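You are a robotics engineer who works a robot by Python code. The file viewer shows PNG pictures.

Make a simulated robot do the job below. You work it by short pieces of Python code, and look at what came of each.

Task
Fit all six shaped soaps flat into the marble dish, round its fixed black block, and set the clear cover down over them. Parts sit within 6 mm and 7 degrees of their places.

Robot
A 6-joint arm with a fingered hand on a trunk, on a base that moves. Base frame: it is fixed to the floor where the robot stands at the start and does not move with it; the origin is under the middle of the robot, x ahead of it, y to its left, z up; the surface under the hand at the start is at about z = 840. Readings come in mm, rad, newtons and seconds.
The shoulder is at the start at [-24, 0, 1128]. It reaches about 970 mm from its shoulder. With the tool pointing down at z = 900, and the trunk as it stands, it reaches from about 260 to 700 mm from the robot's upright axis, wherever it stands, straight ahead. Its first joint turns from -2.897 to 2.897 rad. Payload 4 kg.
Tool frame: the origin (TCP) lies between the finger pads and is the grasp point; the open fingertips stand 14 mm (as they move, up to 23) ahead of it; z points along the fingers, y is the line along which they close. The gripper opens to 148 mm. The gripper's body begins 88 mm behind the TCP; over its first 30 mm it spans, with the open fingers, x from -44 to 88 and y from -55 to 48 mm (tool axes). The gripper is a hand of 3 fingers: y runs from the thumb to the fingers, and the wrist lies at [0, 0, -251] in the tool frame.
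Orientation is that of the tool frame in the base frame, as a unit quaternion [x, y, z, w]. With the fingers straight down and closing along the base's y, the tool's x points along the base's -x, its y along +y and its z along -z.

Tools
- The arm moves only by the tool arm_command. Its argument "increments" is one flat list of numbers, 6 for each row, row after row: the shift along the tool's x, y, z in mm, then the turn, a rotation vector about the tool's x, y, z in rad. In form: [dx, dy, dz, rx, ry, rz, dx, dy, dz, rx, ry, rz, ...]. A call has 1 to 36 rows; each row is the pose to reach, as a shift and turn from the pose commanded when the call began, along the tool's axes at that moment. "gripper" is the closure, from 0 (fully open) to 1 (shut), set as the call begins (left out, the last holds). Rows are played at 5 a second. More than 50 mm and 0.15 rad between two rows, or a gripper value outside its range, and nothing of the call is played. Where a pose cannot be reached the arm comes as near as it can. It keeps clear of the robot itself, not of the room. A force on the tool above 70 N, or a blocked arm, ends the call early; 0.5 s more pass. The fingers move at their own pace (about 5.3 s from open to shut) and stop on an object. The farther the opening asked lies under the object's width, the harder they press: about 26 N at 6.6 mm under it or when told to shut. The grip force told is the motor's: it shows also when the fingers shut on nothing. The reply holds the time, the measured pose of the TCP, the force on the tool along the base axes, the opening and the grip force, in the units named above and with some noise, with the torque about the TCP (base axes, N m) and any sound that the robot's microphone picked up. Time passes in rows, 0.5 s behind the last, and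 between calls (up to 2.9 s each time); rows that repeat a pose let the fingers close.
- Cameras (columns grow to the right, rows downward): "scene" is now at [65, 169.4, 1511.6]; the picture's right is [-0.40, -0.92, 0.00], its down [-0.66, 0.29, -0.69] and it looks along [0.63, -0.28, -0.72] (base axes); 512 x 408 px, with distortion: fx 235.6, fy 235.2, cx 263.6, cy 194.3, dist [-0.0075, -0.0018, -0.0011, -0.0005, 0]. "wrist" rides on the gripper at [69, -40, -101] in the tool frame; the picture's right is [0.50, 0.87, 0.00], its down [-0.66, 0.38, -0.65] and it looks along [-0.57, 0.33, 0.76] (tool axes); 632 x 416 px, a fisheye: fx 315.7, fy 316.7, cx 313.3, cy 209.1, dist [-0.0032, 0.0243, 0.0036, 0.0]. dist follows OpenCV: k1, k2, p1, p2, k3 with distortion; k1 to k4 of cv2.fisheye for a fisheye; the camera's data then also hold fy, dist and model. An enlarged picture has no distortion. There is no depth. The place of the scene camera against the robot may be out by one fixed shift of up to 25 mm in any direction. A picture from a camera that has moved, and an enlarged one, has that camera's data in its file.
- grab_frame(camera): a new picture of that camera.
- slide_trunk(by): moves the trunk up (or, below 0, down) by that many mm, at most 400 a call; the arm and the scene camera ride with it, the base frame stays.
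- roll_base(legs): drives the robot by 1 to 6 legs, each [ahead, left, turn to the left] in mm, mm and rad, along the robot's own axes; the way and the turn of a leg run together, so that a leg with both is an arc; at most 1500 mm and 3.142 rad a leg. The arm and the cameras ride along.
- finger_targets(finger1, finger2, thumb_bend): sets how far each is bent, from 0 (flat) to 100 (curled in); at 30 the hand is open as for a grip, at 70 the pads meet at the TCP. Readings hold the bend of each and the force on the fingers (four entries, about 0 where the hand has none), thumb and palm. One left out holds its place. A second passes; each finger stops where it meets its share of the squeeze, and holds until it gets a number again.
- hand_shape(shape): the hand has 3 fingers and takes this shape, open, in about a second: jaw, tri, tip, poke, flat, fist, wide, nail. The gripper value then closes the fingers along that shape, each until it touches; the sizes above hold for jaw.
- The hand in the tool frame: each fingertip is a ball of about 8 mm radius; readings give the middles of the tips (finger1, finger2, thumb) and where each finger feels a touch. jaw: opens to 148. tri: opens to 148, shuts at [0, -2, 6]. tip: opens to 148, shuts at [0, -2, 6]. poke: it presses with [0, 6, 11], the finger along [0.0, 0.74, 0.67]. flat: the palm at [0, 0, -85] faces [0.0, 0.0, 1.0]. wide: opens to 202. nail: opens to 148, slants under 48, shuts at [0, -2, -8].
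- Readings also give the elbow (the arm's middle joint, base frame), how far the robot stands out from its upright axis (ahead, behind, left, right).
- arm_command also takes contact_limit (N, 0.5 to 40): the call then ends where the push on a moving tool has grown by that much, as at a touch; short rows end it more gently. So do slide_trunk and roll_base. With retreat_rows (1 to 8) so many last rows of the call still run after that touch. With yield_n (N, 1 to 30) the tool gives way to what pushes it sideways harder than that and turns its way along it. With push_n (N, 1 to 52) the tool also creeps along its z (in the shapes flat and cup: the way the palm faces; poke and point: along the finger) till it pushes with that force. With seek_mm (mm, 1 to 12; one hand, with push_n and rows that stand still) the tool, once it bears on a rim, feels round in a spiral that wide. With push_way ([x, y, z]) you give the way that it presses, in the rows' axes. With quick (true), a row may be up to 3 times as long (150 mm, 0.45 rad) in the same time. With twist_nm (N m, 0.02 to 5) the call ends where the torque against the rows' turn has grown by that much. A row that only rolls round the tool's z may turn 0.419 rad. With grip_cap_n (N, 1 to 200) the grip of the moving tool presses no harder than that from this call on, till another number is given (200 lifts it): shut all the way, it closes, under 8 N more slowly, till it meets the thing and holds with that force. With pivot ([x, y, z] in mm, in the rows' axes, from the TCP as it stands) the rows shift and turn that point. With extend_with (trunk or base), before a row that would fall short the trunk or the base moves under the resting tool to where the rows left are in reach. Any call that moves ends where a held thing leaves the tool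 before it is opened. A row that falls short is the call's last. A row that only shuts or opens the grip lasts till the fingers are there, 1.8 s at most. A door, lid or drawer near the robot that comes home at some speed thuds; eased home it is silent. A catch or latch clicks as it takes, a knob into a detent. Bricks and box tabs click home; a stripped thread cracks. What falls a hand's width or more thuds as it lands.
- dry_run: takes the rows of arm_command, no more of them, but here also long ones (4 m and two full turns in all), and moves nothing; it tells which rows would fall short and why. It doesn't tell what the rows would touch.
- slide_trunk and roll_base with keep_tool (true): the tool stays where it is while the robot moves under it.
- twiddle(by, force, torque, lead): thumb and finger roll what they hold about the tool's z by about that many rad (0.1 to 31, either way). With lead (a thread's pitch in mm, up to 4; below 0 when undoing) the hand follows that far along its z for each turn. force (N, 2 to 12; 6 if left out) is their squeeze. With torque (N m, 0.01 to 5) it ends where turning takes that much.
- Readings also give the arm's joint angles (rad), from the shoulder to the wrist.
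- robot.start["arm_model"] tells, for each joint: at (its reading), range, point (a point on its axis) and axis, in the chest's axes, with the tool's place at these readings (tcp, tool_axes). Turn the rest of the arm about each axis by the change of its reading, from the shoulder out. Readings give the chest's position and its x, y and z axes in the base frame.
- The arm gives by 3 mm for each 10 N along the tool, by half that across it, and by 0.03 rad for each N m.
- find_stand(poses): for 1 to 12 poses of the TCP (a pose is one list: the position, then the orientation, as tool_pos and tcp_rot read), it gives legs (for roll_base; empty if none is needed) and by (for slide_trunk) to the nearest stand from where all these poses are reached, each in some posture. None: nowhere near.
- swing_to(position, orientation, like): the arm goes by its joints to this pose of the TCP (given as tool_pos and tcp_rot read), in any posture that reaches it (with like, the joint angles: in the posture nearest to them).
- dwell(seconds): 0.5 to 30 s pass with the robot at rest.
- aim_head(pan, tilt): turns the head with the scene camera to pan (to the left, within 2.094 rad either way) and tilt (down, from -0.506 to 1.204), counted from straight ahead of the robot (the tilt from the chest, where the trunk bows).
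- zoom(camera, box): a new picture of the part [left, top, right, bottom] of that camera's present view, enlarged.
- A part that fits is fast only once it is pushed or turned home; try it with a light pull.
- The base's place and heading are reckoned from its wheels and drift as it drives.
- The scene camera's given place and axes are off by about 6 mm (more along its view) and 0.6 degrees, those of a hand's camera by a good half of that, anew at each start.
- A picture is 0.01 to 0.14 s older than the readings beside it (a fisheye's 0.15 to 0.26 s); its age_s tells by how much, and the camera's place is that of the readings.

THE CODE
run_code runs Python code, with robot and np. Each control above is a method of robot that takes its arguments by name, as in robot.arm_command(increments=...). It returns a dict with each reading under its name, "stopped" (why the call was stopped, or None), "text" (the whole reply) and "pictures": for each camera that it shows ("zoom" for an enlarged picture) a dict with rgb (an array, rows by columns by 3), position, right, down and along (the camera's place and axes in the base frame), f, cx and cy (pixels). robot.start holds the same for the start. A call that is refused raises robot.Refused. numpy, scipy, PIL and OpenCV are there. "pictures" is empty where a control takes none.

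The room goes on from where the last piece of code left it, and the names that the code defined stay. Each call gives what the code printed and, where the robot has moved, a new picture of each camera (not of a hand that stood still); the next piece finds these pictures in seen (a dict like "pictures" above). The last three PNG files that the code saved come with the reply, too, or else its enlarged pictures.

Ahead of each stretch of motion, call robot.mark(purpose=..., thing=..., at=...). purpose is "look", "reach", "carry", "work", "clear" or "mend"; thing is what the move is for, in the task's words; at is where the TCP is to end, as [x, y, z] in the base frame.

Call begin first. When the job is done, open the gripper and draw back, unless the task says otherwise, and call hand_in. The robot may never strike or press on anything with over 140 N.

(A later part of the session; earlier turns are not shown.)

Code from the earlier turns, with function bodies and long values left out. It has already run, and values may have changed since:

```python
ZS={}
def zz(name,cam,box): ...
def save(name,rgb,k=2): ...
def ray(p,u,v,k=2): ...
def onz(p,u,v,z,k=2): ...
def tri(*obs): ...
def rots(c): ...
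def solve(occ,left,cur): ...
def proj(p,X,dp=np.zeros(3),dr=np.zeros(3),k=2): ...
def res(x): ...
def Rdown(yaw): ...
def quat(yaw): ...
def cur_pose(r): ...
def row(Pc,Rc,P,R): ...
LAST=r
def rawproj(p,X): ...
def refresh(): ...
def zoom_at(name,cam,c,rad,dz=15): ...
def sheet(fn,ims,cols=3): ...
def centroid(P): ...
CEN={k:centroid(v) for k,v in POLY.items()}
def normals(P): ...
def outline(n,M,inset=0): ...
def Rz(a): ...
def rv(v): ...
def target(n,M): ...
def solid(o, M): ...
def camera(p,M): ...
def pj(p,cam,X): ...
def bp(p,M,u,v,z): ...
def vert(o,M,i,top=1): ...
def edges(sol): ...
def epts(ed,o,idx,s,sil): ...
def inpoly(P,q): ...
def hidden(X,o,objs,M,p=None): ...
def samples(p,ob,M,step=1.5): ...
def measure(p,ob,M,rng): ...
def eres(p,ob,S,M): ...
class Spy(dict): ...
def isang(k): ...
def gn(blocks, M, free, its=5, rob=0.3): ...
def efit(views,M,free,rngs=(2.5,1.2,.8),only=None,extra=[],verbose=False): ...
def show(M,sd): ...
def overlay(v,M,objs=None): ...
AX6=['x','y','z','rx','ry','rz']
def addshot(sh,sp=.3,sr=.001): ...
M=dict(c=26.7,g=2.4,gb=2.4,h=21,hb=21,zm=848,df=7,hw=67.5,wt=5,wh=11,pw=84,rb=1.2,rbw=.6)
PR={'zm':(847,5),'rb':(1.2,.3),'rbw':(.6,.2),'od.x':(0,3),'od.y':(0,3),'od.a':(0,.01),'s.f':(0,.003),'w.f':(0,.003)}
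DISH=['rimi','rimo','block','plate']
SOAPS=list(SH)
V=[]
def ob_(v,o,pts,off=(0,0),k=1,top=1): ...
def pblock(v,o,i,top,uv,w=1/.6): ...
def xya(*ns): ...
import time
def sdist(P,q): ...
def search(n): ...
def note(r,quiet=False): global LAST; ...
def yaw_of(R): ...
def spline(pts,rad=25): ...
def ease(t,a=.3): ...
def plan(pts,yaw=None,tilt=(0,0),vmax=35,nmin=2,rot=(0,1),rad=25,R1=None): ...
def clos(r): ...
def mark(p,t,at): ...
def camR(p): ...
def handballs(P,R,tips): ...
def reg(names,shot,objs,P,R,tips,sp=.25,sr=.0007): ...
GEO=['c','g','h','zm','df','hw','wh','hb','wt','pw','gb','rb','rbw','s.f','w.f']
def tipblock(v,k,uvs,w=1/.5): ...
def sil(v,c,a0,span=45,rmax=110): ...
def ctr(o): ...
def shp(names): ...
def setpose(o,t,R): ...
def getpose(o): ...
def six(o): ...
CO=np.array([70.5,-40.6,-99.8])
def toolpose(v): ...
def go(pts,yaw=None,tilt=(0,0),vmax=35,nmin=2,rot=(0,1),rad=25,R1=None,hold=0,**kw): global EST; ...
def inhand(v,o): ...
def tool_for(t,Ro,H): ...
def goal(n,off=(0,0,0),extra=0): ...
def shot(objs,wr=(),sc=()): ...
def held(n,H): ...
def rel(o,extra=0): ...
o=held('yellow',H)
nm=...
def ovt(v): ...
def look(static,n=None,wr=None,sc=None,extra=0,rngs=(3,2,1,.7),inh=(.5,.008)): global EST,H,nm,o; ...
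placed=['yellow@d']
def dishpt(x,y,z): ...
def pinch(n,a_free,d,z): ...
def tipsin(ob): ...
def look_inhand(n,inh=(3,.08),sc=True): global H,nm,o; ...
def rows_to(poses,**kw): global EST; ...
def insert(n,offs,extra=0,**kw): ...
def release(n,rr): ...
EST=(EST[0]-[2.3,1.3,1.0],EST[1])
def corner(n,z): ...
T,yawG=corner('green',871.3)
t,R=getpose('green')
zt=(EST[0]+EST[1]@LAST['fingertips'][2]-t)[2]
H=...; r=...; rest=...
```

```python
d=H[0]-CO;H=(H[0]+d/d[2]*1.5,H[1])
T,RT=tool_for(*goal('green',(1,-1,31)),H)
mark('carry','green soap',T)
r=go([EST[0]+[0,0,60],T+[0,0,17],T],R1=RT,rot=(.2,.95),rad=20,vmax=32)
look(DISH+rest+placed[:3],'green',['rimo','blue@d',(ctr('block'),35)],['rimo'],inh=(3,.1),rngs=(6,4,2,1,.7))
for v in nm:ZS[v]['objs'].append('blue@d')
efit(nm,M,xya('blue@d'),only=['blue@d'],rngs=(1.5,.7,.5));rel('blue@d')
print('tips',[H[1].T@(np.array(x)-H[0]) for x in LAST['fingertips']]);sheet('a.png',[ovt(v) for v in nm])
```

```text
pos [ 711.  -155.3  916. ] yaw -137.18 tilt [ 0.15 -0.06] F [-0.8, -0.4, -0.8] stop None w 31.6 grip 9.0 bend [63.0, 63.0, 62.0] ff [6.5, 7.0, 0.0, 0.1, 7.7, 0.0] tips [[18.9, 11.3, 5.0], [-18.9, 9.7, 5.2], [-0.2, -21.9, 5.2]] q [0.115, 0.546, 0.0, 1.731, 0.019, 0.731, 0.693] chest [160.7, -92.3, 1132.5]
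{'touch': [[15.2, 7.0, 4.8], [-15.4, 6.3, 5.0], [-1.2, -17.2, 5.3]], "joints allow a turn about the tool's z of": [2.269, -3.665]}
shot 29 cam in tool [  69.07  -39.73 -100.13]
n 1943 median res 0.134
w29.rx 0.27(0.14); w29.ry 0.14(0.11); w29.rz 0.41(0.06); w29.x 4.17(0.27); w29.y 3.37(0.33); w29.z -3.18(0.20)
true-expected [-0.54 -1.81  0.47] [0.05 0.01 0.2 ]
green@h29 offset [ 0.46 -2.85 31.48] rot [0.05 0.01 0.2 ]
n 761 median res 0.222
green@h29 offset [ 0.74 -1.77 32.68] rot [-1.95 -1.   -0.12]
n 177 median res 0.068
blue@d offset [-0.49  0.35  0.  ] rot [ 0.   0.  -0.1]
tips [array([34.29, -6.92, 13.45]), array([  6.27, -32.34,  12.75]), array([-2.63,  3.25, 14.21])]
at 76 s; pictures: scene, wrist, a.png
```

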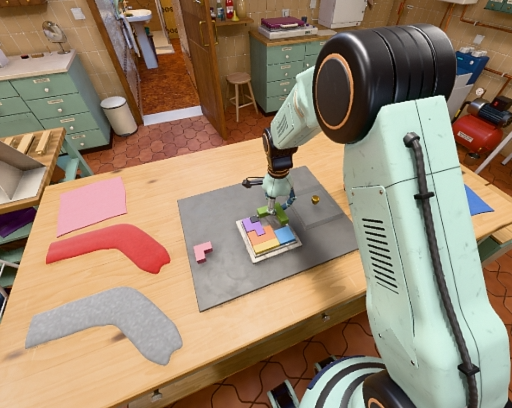

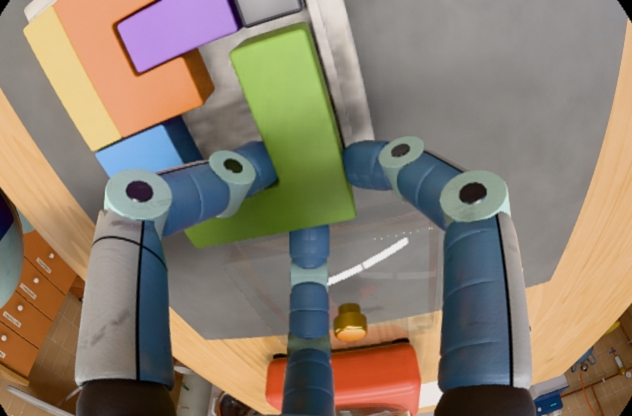

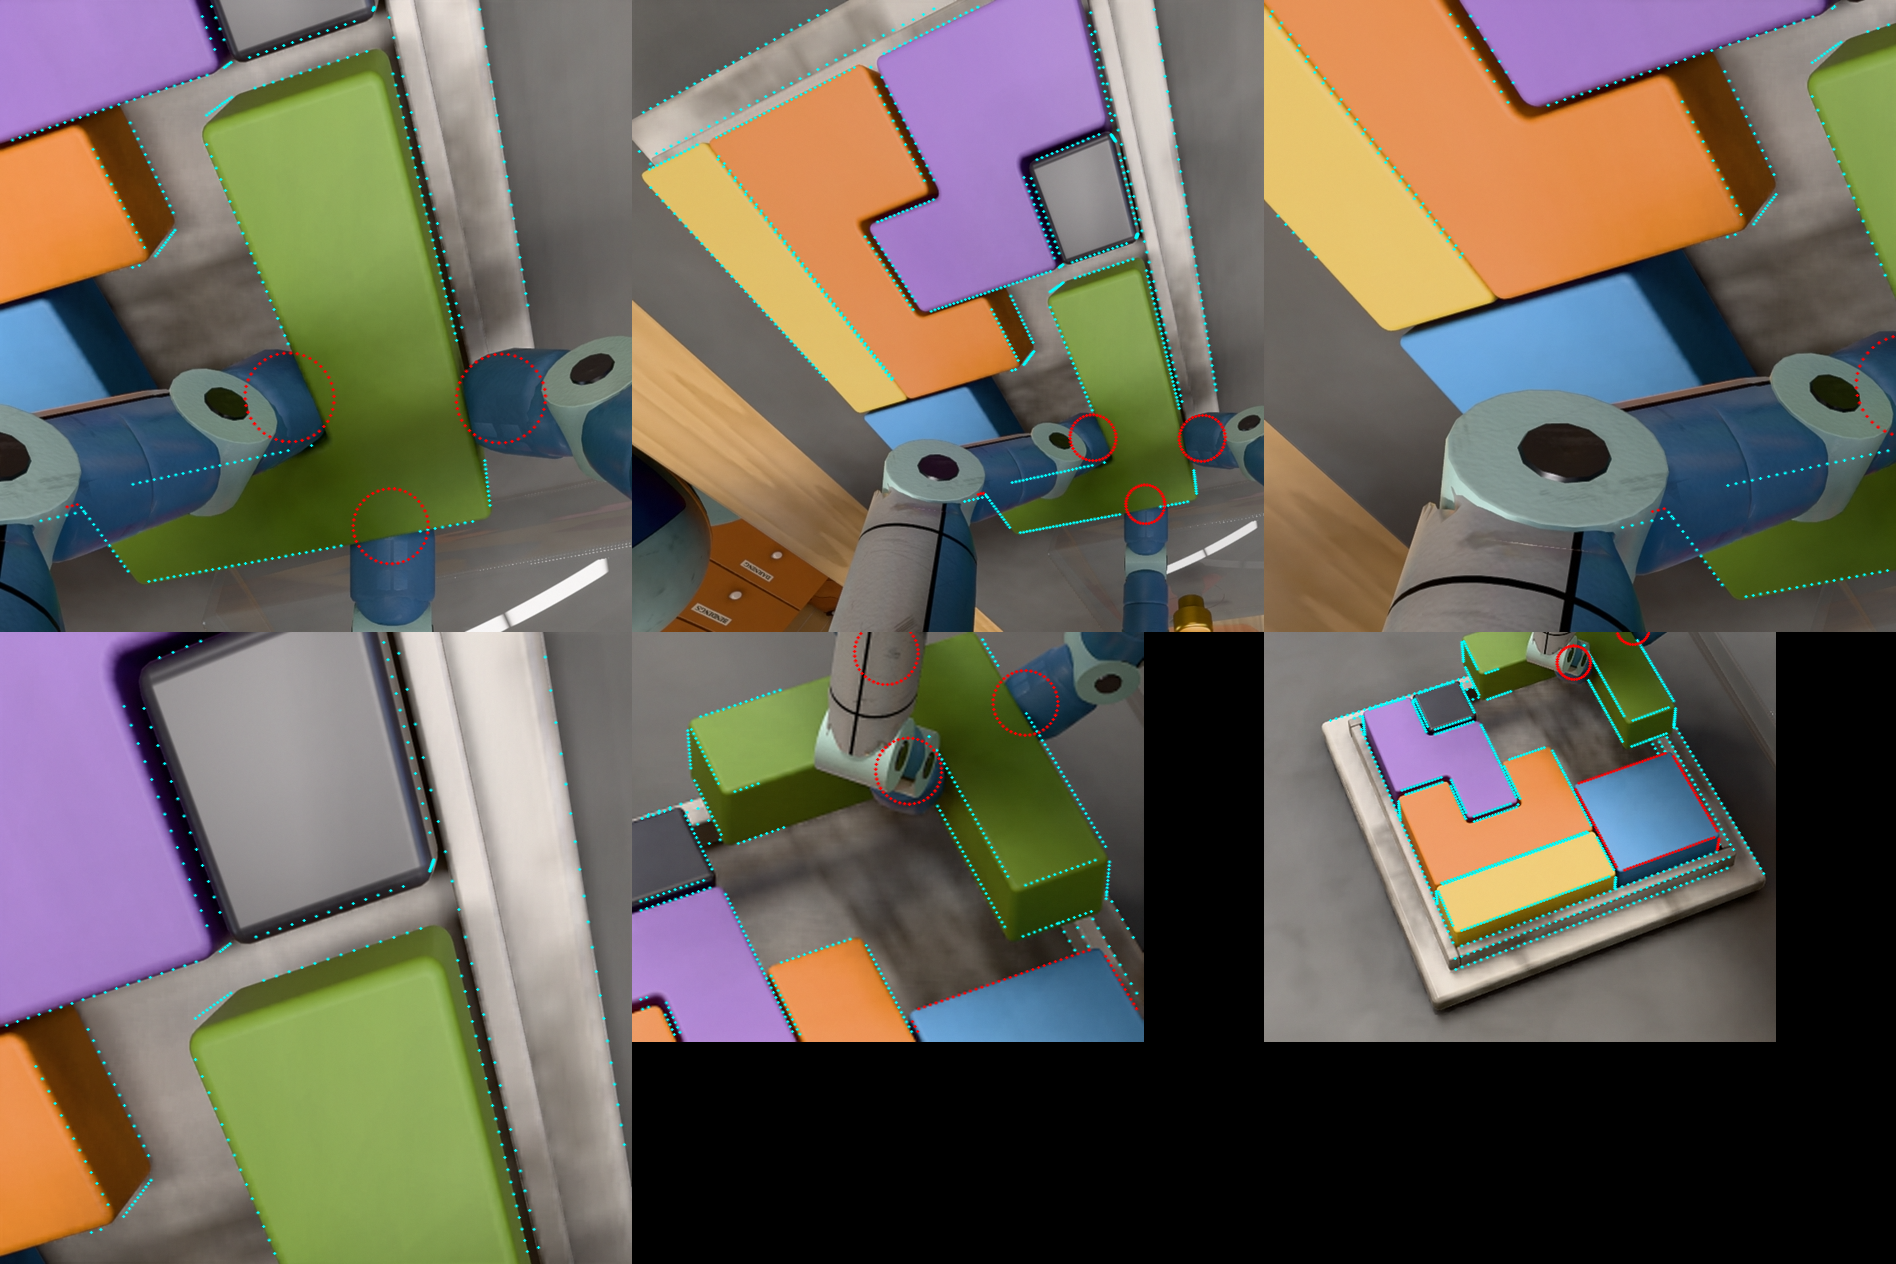

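```python
def handballs(P,R,tips):
    out=[]
    for t in tips:
        t=np.array(t);r=np.hypot(*t[:2]);u=np.r_[t[:2]/r,0]
        ch=[t+u*2,u*(36+(r-26)*.72)+[0,0,-19],u*np.interp(r,[15,26,33,46,60,82],[47,54,59,64,67,65])+[0,0,-48],u*38+[0,0,-100]]
        for a,b,rad in zip(ch,ch[1:],((10.5,13),(13,15),(15,14))):out+=[(P+R@(a+(b-a)*x),rad[0]+(rad[1]-rad[0])*x) for x in np.linspace(0,1,6)]
    return out
for v in V:
    p=ZS[v]
    if 'tool' in p:
        P,R=p['tool'];p['balls']=handballs(P,R,p['tips'])+(p['balls'][-6:] if p['cam']=='scene' else [])
M0=dict(M)
use=[v for v in V if ZS[v]['shot'][1:] in('0','1','2','3','4','7','9','10','14','17','19','27','29')]
shots=shp(use);hs=sorted({x for v in use for x in ZS[v]['objs'] if '@h' in x or '@g' in x})
for x in hs:
    for k in six(x):PR.pop(k,None)
fr=[k for k in GEO if k not in('c','zm')]+['s.'+a for a in AX6]+['od.x','od.y','od.a']+xya(*SOAPS,*placed)+shots+[k for x in hs for k in six(x)]
t0=time.time();sd=efit(use,M,fr,rngs=(1,.7));print(time.time()-t0)
show(M,{k:v for k,v in sd.items() if k not in shots and '@' not in k});[rel(x) for x in placed+[o]]
for v in nm:
    S=measure(ZS[v],o,M,1.2)
    if S is not None:print(v,{int(i):round(float(np.median(S['off'][S['idx']==i])),2) for i in set(S['idx'])})
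```

```text
n 30355 median res 0.117
12.714884281158447
g 0.96(0.05); h 21.79(0.07); df 11.91(0.07); hw 66.18(0.04); wh 9.58(0.07); hb 22.09(0.09); wt 4.68(0.06); pw 82.09(0.05); gb 1.67(0.07); rb 1.13(0.10); rbw 0.16(0.12); s.f -0.42(0.17); w.f 0.20(0.08); s.x -2.57(0.46); s.y 15.36(0.43); s.z 8.87(1.29); s.rx -0.04(0.04); s.ry -0.25(0.04); s.rz 0.06(0.04); od.x 2.53(0.70); od.y -2.08(0.70); od.a -0.12(0.10); green.x 830.15(0.14); green.y 60.95(0.11); green.a 35.18(0.08); yellow.x 678.16(0.08); yellow.y 15.75(0.07); yellow.a -80.46(0.07); pink.x 682.86(0.10); pink.y 107.65(0.11); pink.a 87.74(0.13); orange.x 567.99(0.11); orange.y 101.18(0.12); orange.a -22.72(0.08); purple.x 848.06(0.15); purple.y -305.06(0.14); purple.a 80.52(0.09); blue.x 579.03(0.10); blue.y -309.10(0.12); blue.a -42.72(0.11)
yellow@d offset [-1.23  0.77  0.  ] rot [0.  0.  0.1]
orange@d offset [-1.95  0.61  0.  ] rot [ 0.    0.   -0.04]
purple@d offset [-0.66  0.22  0.  ] rot [ 0.   0.  -0.4]
blue@d offset [-0.78  0.62  0.  ] rot [ 0.    0.   -0.15]
green@h29 offset [ 0.58 -1.63 32.93] rot [-2.41 -0.64  0.05]
w29_0 {0: 0.08, 3: 0.08, 4: 0.32, 7: 0.24, 8: 0.0, 13: -0.24, 15: -0.48}
w29_1 {0: 0.0, 3: 0.08, 4: 0.48, 7: 0.24, 8: 0.08, 13: -0.08, 15: -0.48}
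w29_2 {0: 0.16, 8: 0.0, 3: 0.08, 15: -0.4}
w29_3 {8: 0.08, 3: 0.08, 15: -0.4, 7: 0.24}
s29_0 {0: -0.88, 1: -0.2, 2: -0.08, 3: 0.16, 4: 0.8, 5: 0.96, 8: 0.24, 9: 0.08, 10: 0.88, 11: 0.96, 12: -0.48, 14: 0.08}
s29_1 {0: -0.8, 2: -0.24, 3: 0.08, 4: 0.56, 5: 0.96, 8: 0.24, 9: 0.0, 10: 0.8, 11: 0.88, 12: -0.32, 14: 0.16}
at 76 s; pictures: none, as the robot has not moved
```

```python
keep={k:M[k] for k in six(o)}
for vs in([v for v in nm if v[0]=='s'],[v for v in nm if v[0]=='w'],[nm[0],nm[4],nm[5]]):
    M.update(keep);sd=efit(vs,M,six(o),rngs=(3,2,1.5,1,.7),only=[o]);rel(o);show(M,sd)
save('a.png',overlay(nm[4],M));save('b.png',overlay(nm[0],M))
```

```text
n 410 median res 0.119
green@h29 offset [ 2.21 -1.93 29.47] rot [-0.65 -1.49 -0.12]
green@h29.x 704.22(1.00); green@h29.y -141.39(0.45); green@h29.z 41.39(1.18); green@h29.a -1.52(0.30); green@h29.rx -0.69(0.44); green@h29.ry -1.48(0.57)
n 363 median res 0.045
green@h29 offset [ 0.73 -1.48 33.28] rot [ 0.19 -0.03 -0.24]
green@h29.x 702.75(0.12); green@h29.y -140.90(0.26); green@h29.z 45.19(0.35); green@h29.a -1.64(0.24); green@h29.rx 0.19(0.76); green@h29.ry -0.04(0.31)
n 510 median res 0.129
green@h29 offset [ 0.72 -1.38 31.88] rot [-1.49 -1.9  -0.35]
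green@h29.x 702.74(0.20); green@h29.y -140.81(0.11); green@h29.z 43.79(0.24); green@h29.a -1.76(0.19); green@h29.rx -1.54(0.40); green@h29.ry -1.86(0.40)
at 76 s; pictures: a.png, b.png
```

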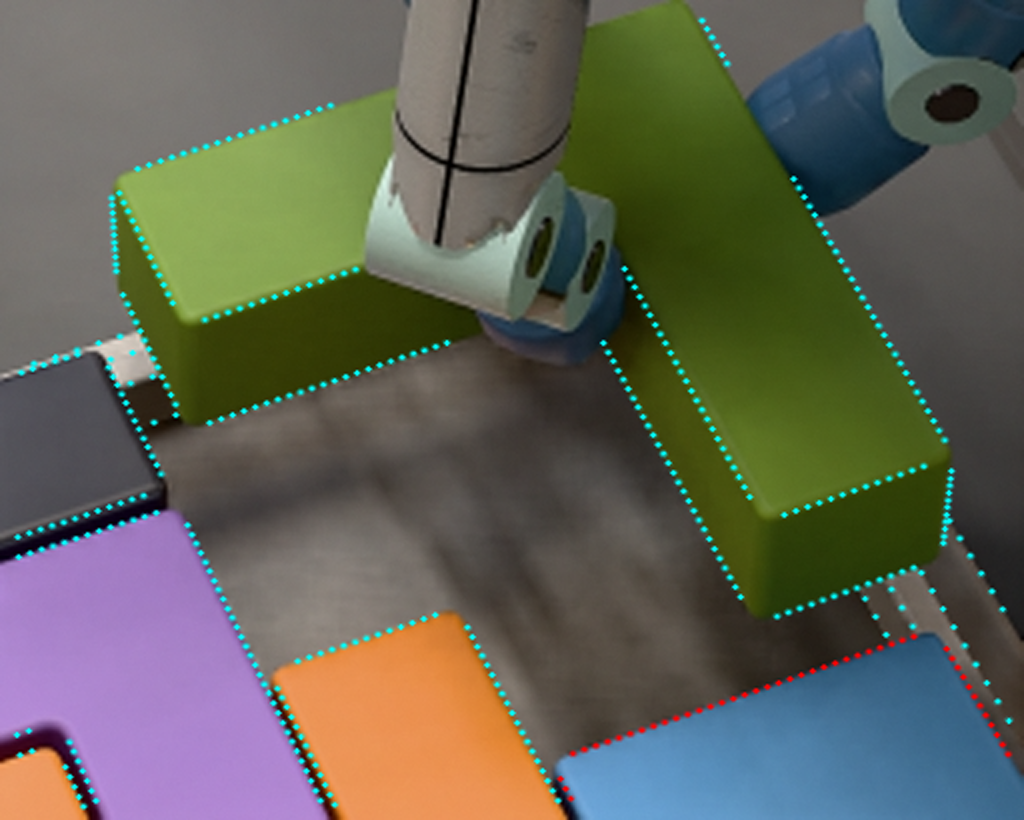

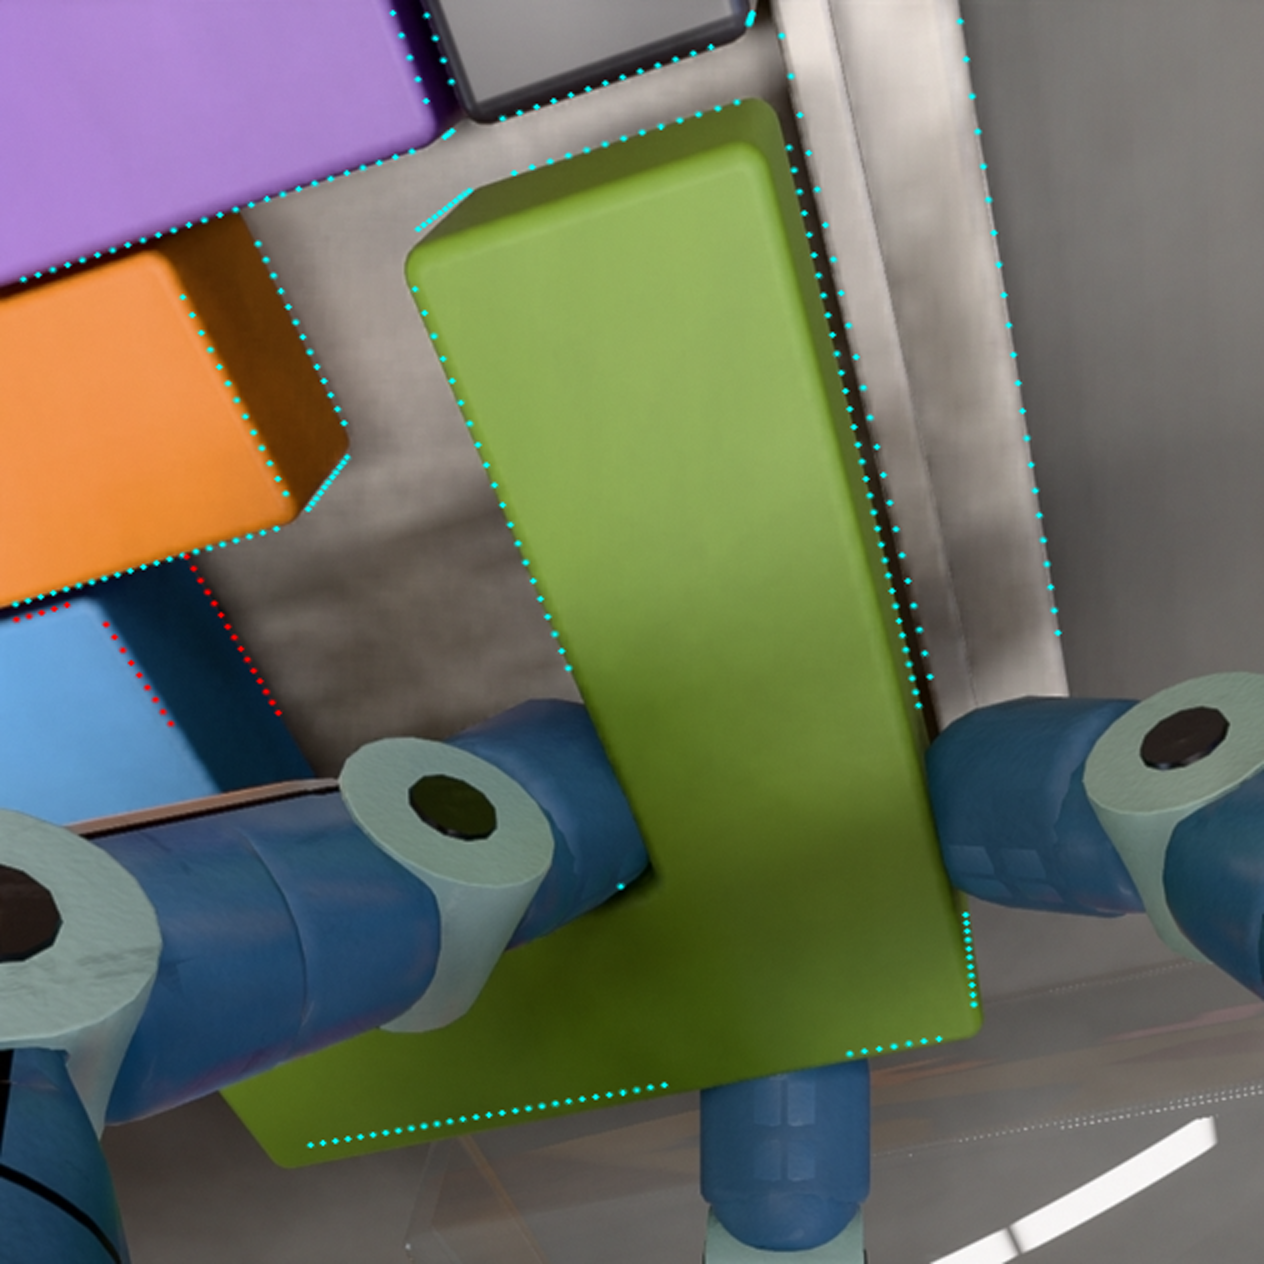

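```python
M.update(keep);efit([v for v in nm if v[0]=='w'],M,six(o),rngs=(3,2,1.5,1,.7),only=[o])
H=inhand(nm[0],o);Pt,Rt=toolpose(nm[0]);EST=(Pt-[0,0,1.5],Rt)
r=insert('green',[(.7,-1.4,29.5),(.7,-1.4,25.5),(.7,-1.3,21),(.3,-.9,17),(-.3,-.1,14),(-.4,0,12.5)],contact_limit=3)
look(DISH+rest+placed,'green',['rimo',(ctr('block'),35)],['rimo'],inh=(1,.02))
```

```text
n 363 median res 0.045
pos [ 711.9 -152.4  897.5] yaw -137.29 tilt [ 0.26 -0.02] F [0.3, -1.6, 0.7] stop None w 31.4 grip 8.8 bend [63.0, 63.0, 62.0] ff [6.6, 7.0, 0.0, 0.0, 7.8, 0.1] tips [[18.9, 11.3, 5.0], [-18.9, 9.7, 5.2], [-0.2, -21.9, 5.2]] q [0.112, 0.578, 0.0, 1.738, 0.019, 0.693, 0.696] chest [160.8, -92.4, 1132.5]
{'touch': [[14.6, 6.6, 5.2], [-15.4, 6.2, 5.0], [-0.4, -17.9, 4.9]], "joints allow a turn about the tool's z of": [2.269, -3.665]}
shot 30 cam in tool [  67.97  -41.72 -100.64]
n 2235 median res 0.131
w30.rx 0.18(0.11); w30.ry -0.10(0.09); w30.rz 0.23(0.06); w30.x 4.05(0.21); w30.y 2.01(0.25); w30.z -4.26(0.17)
true-expected [-0.3  -0.08  0.97] [ 0.19 -0.31 -0.53]
green@h30 offset [-0.49  0.1  13.44] rot [ 0.19 -0.3  -0.53]
n 647 median res 0.046
green@h30 offset [-0.53  0.93 13.95] rot [-1.07 -0.93 -0.83]
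at 78 s; pictures: scene, wrist, a.png
```

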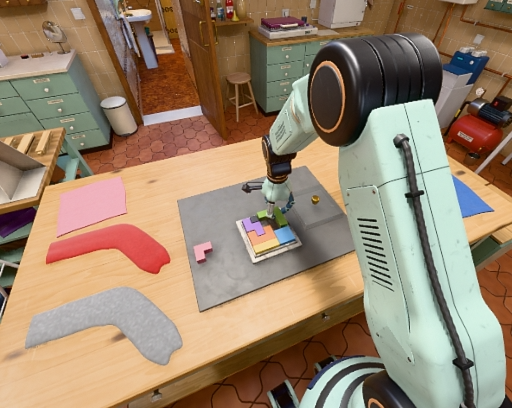

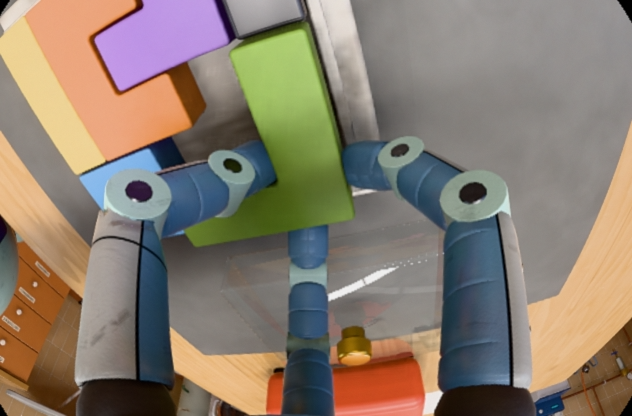

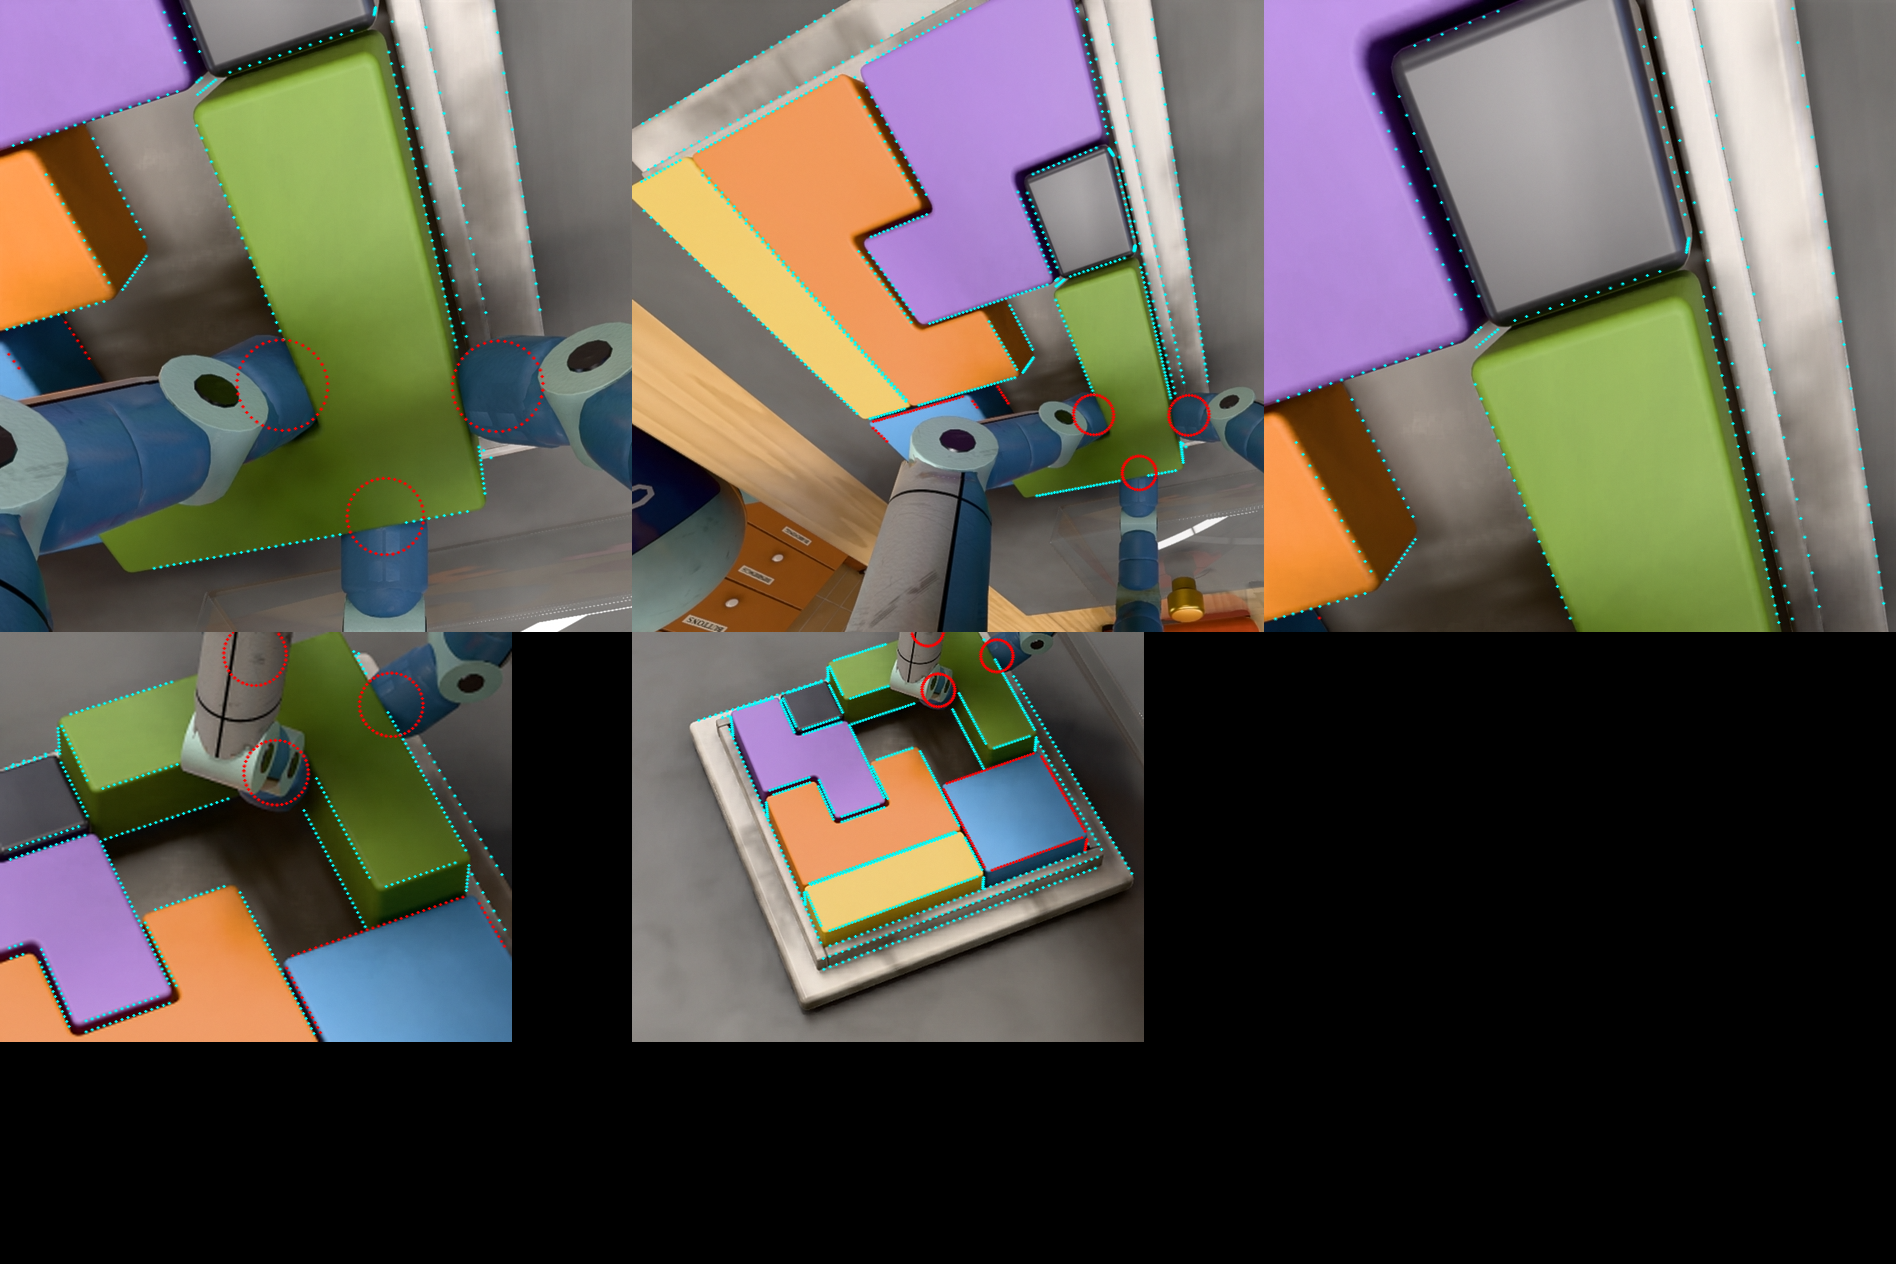

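```python
r=insert('green',[(-.4,.5,12.3),(-.3,.3,9.8),(0,0,7.5),(.8,-.8,6),(1.4,-1.4,5),(1.4,-1.4,3.7),(1.4,-1.4,2.5)],contact_limit=3)
look(DISH+rest+placed,'green',['rimo',(ctr('block'),35)],['rimo'],inh=(1,.02))
```

```text
pos [ 712.3 -154.4  888.6] yaw -136.31 tilt [-0.51  0.66] F [1.2, 0.0, -0.3] stop stopped in row 7: the force on the tool changed by as much as was asked; the commanded pose now lies on the row's line, as far along as the tool got w 31.7 grip 8.9 bend [63.0, 63.0, 61.0] ff [6.4, 7.9, 0.0, 0.0, 8.4, 0.1] tips [[19.0, 9.3, 5.0], [-18.9, 9.7, 5.2], [-0.2, -21.9, 5.2]] q [0.12, 0.606, 0.0, 1.717, 0.04, 0.702, 0.653] chest [160.7, -92.2, 1132.5]
{'touch': [[13.9, 5.9, 4.8], [-14.3, 6.0, 5.9], [-0.9, -18.3, 5.0]], "joints allow a turn about the tool's z of": [2.269, -3.665], 'stopped in row 7': "the force on the tool changed by as much as was asked; the commanded pose now lies on the row's line, as far along as the tool got"}
shot 31 cam in tool [  68.87  -39.96 -100.83]
n 2243 median res 0.122
w31.rx 0.08(0.10); w31.ry -0.14(0.08); w31.rz 0.25(0.05); w31.x 3.73(0.17); w31.y 3.02(0.21); w31.z -5.34(0.15)
true-expected [ 1.77  0.47 -1.06] [ 0.11 -0.04  0.1 ]
green@h31 offset [ 1.2  -0.54  4.33] rot [-0.28 -0.19  0.25]
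n 667 median res 0.131
green@h31 offset [ 0.69 -0.79  3.73] rot [-0.15 -0.18  0.12]
at 80 s; pictures: scene, wrist, a.png
```

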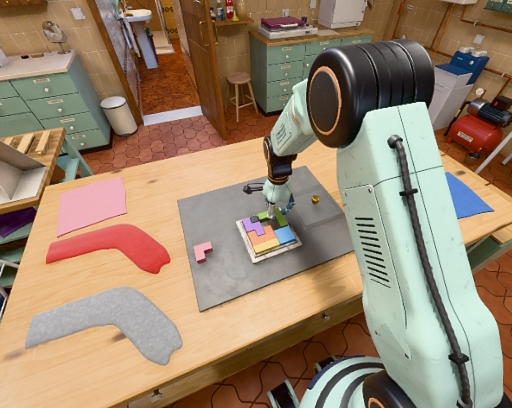

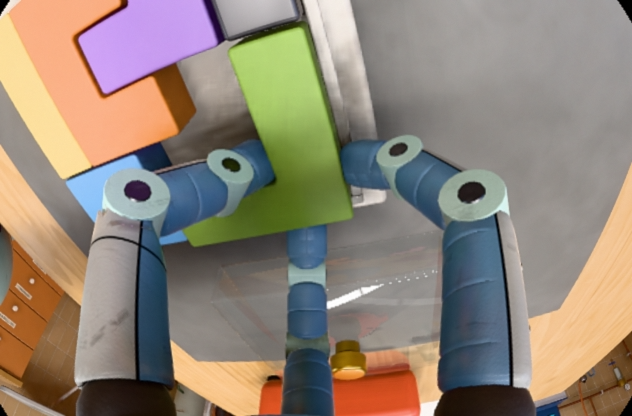

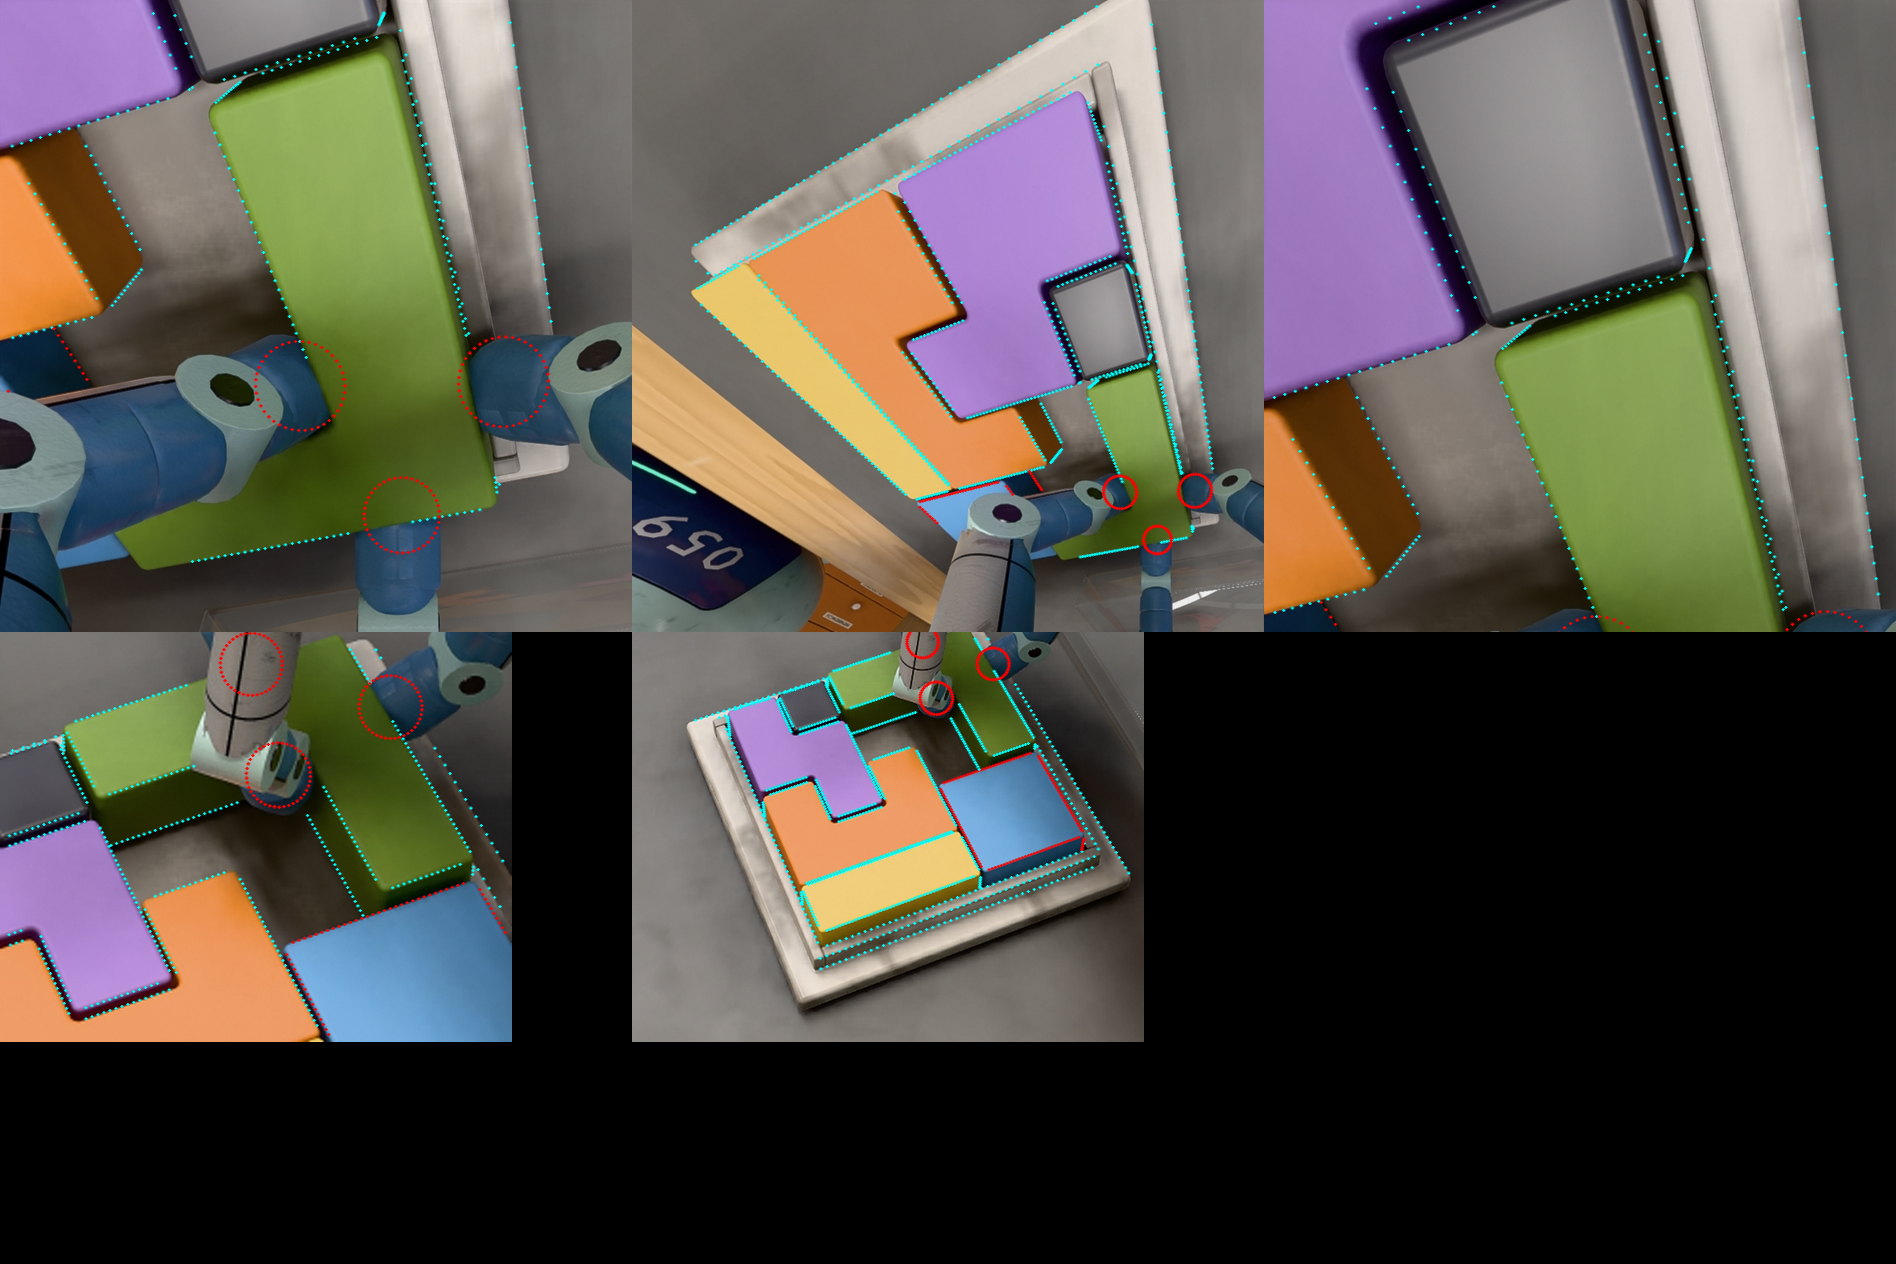

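```python
if release('green soap',27.5):
    T,yawK=corner('pink',872)
    mark('reach','pink soap',T)
    r=go([EST[0]+[0,0,38],T+[0,0,48],T+[0,0,24]],yawK,rot=(.15,.95),rad=20,vmax=35,gripper=clos(31))
    look(DISH+rest+placed,None,[(ctr('pink'),42),'rimo'],['rimo'],rngs=(6,4,2,1,.7))
    setpose('green@d',*goal('green',(.7,-.8,0)));placed.append('green@d')
    for v in nm:ZS[v]['objs'].append('green@d')
    tipsin('pink');sheet('a.png',[ovt(v) for v in nm])
```

```text
pos [ 712.3 -154.5  888.6] yaw -136.31 tilt [-0.4  0.7] F [-0.2, 1.4, 0.2] stop None w 36.7 grip 0.1 bend [61.0, 62.0, 60.0] ff [0.1, 0.2, 0.0, 0.1, 0.0, 0.0] tips [[20.9, 11.5, 4.6], [-22.0, 10.5, 5.2], [-0.4, -26.2, 5.0]] q [0.12, 0.606, 0.0, 1.717, 0.042, 0.702, 0.651] chest [160.7, -92.3, 1132.5]
{'mean force': [0.18, 0.44, 0.45], "joints allow a turn about the tool's z of": [2.269, -3.665]}
pos [688.  110.8 902. ] yaw -47.80 tilt [-0.2  -0.16] F [-0.2, 0.5, 0.5] stop None w 45.5 grip 0.1 bend [58.0, 58.0, 57.0] ff [0.1, 0.0, 0.0, 0.0, 0.0, 0.1] tips [[26.7, 15.2, 6.2], [-25.5, 15.0, 5.6], [-0.2, -30.2, 5.8]] q [-0.396, 0.611, 0.0, 1.672, -0.073, 0.745, -0.293] chest [160.8, -92.2, 1132.5]
{"joints allow a turn about the tool's z of": [3.316, -2.618]}
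shot 32 cam in tool [ 69.82 -39.75 -99.91]
n 1124 median res 0.129
w32.rx 0.02(0.07); w32.ry -0.04(0.15); w32.rz 0.46(0.06); w32.x -0.06(0.49); w32.y 1.97(0.21); w32.z -1.69(0.30)
true-expected [0.37 0.55 4.27] [-0.07  0.27 -0.08]
tips in pink [array([35.84,  2.13, 44.74]), array([ -1.26, -34.59,  45.22]), array([-15.26,  15.28,  45.28])]
at 84 s; pictures: scene, wrist, a.png
```

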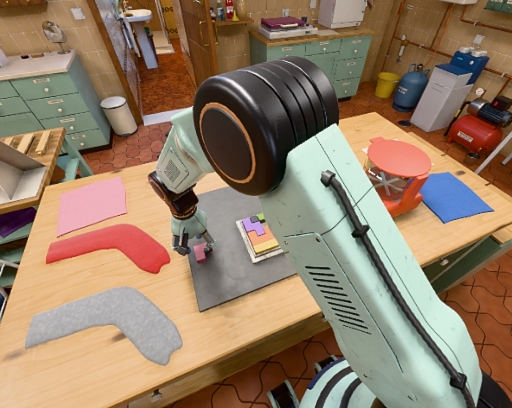

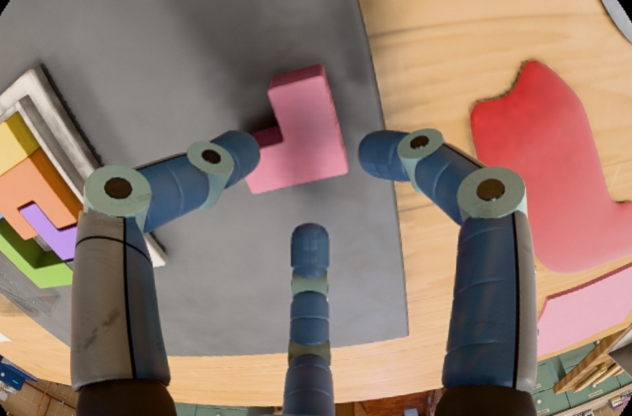

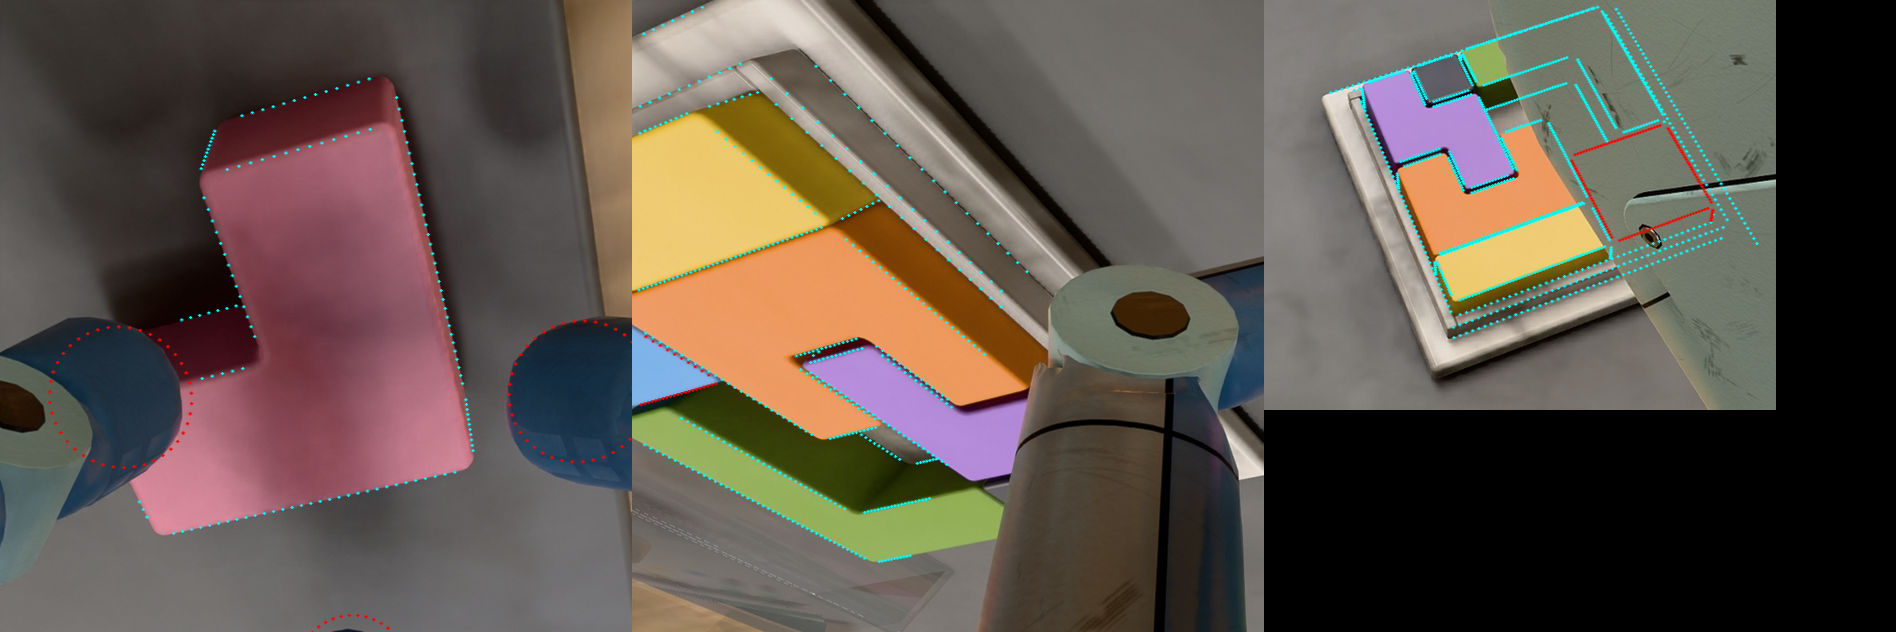

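```python
T,yawK=corner('pink',873.2)
mark('reach','pink soap',T)
r=go([T+[0,0,14],T],yawK,nmin=6,rad=8,contact_limit=5)
look(DISH+rest+placed,None,[(ctr('pink'),42),'rimo'],[],rngs=(4,2,1,.7));tipsin('pink')
t,R=getpose('pink');zt=(EST[0]-t)[2]-5;print(zt)
if not r['stopped'] and 15<zt<18.8:
    r=note(robot.arm_command(increments=[0]*6,gripper=clos(20),grip_cap_n=8))
    rest=[];H=(EST[1].T@(t-EST[0]),EST[1].T@R)
    look_inhand('pink',(1.5,.04))
```

```text
pos [687.5 110.6 873.7] yaw -47.54 tilt [-0.16  0.2 ] F [0.1, 0.3, -0.1] stop None w 45.5 grip 0.0 bend [58.0, 58.0, 57.0] ff [0.0, 0.0, 0.0, 0.0, 0.0, 0.1] tips [[26.7, 15.2, 6.2], [-25.5, 15.0, 5.6], [-0.2, -30.2, 5.8]] q [-0.393, 0.658, 0.0, 1.681, -0.072, 0.688, -0.3] chest [160.7, -92.3, 1132.5]
{"joints allow a turn about the tool's z of": [3.316, -2.618]}
shot 33 cam in tool [  70.16  -39.88 -100.  ]
n 474 median res 0.115
w33.rx 0.11(0.06); w33.ry 0.02(0.12); w33.rz 0.40(0.06); w33.x -0.29(0.38); w33.y 2.67(0.16); w33.z -3.67(0.24)
true-expected [-0.81  0.91 -3.14] [0.15 0.3  0.12]
tips in pink [array([36.14,  3.43, 14.65]), array([ -0.83, -33.42,  14.97]), array([-15.01,  16.4 ,  15.  ])]
15.739133874912682
pos [687.5 110.6 873.7] yaw -47.54 tilt [-0.16  0.2 ] F [-0.4, 0.7, 0.3] stop None w 31.0 grip 7.8 bend [63.0, 63.0, 61.0] ff [5.8, 6.4, 0.0, 0.0, 6.2, 0.1] tips [[19.4, 11.3, 5.0], [-18.8, 11.2, 4.7], [-0.1, -23.2, 4.5]] q [-0.393, 0.658, 0.0, 1.681, -0.072, 0.688, -0.3] chest [160.8, -92.2, 1132.5]
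{'mean force': [-0.09, -0.21, 0.27], 'touch': [[14.5, 7.3, 5.0], [-14.2, 7.3, 5.2], [-0.9, -18.3, 5.0]], "joints allow a turn about the tool's z of": [3.316, -2.618]}
shot 34 cam in tool [ 70.1 -39.8 -99.9]
n 96 median res 0.042
in hand [-0.99 -8.06 21.14] change [ 0.32 -0.1   0.39] [-0.77 -0.49 -0.36]
tips [array([28.13,  0.28, 16.12]), array([  0.93, -26.55,  15.89]), array([-10.01,  11.03,  16.89])]
at 87 s; pictures: scene, wrist, a.png
```

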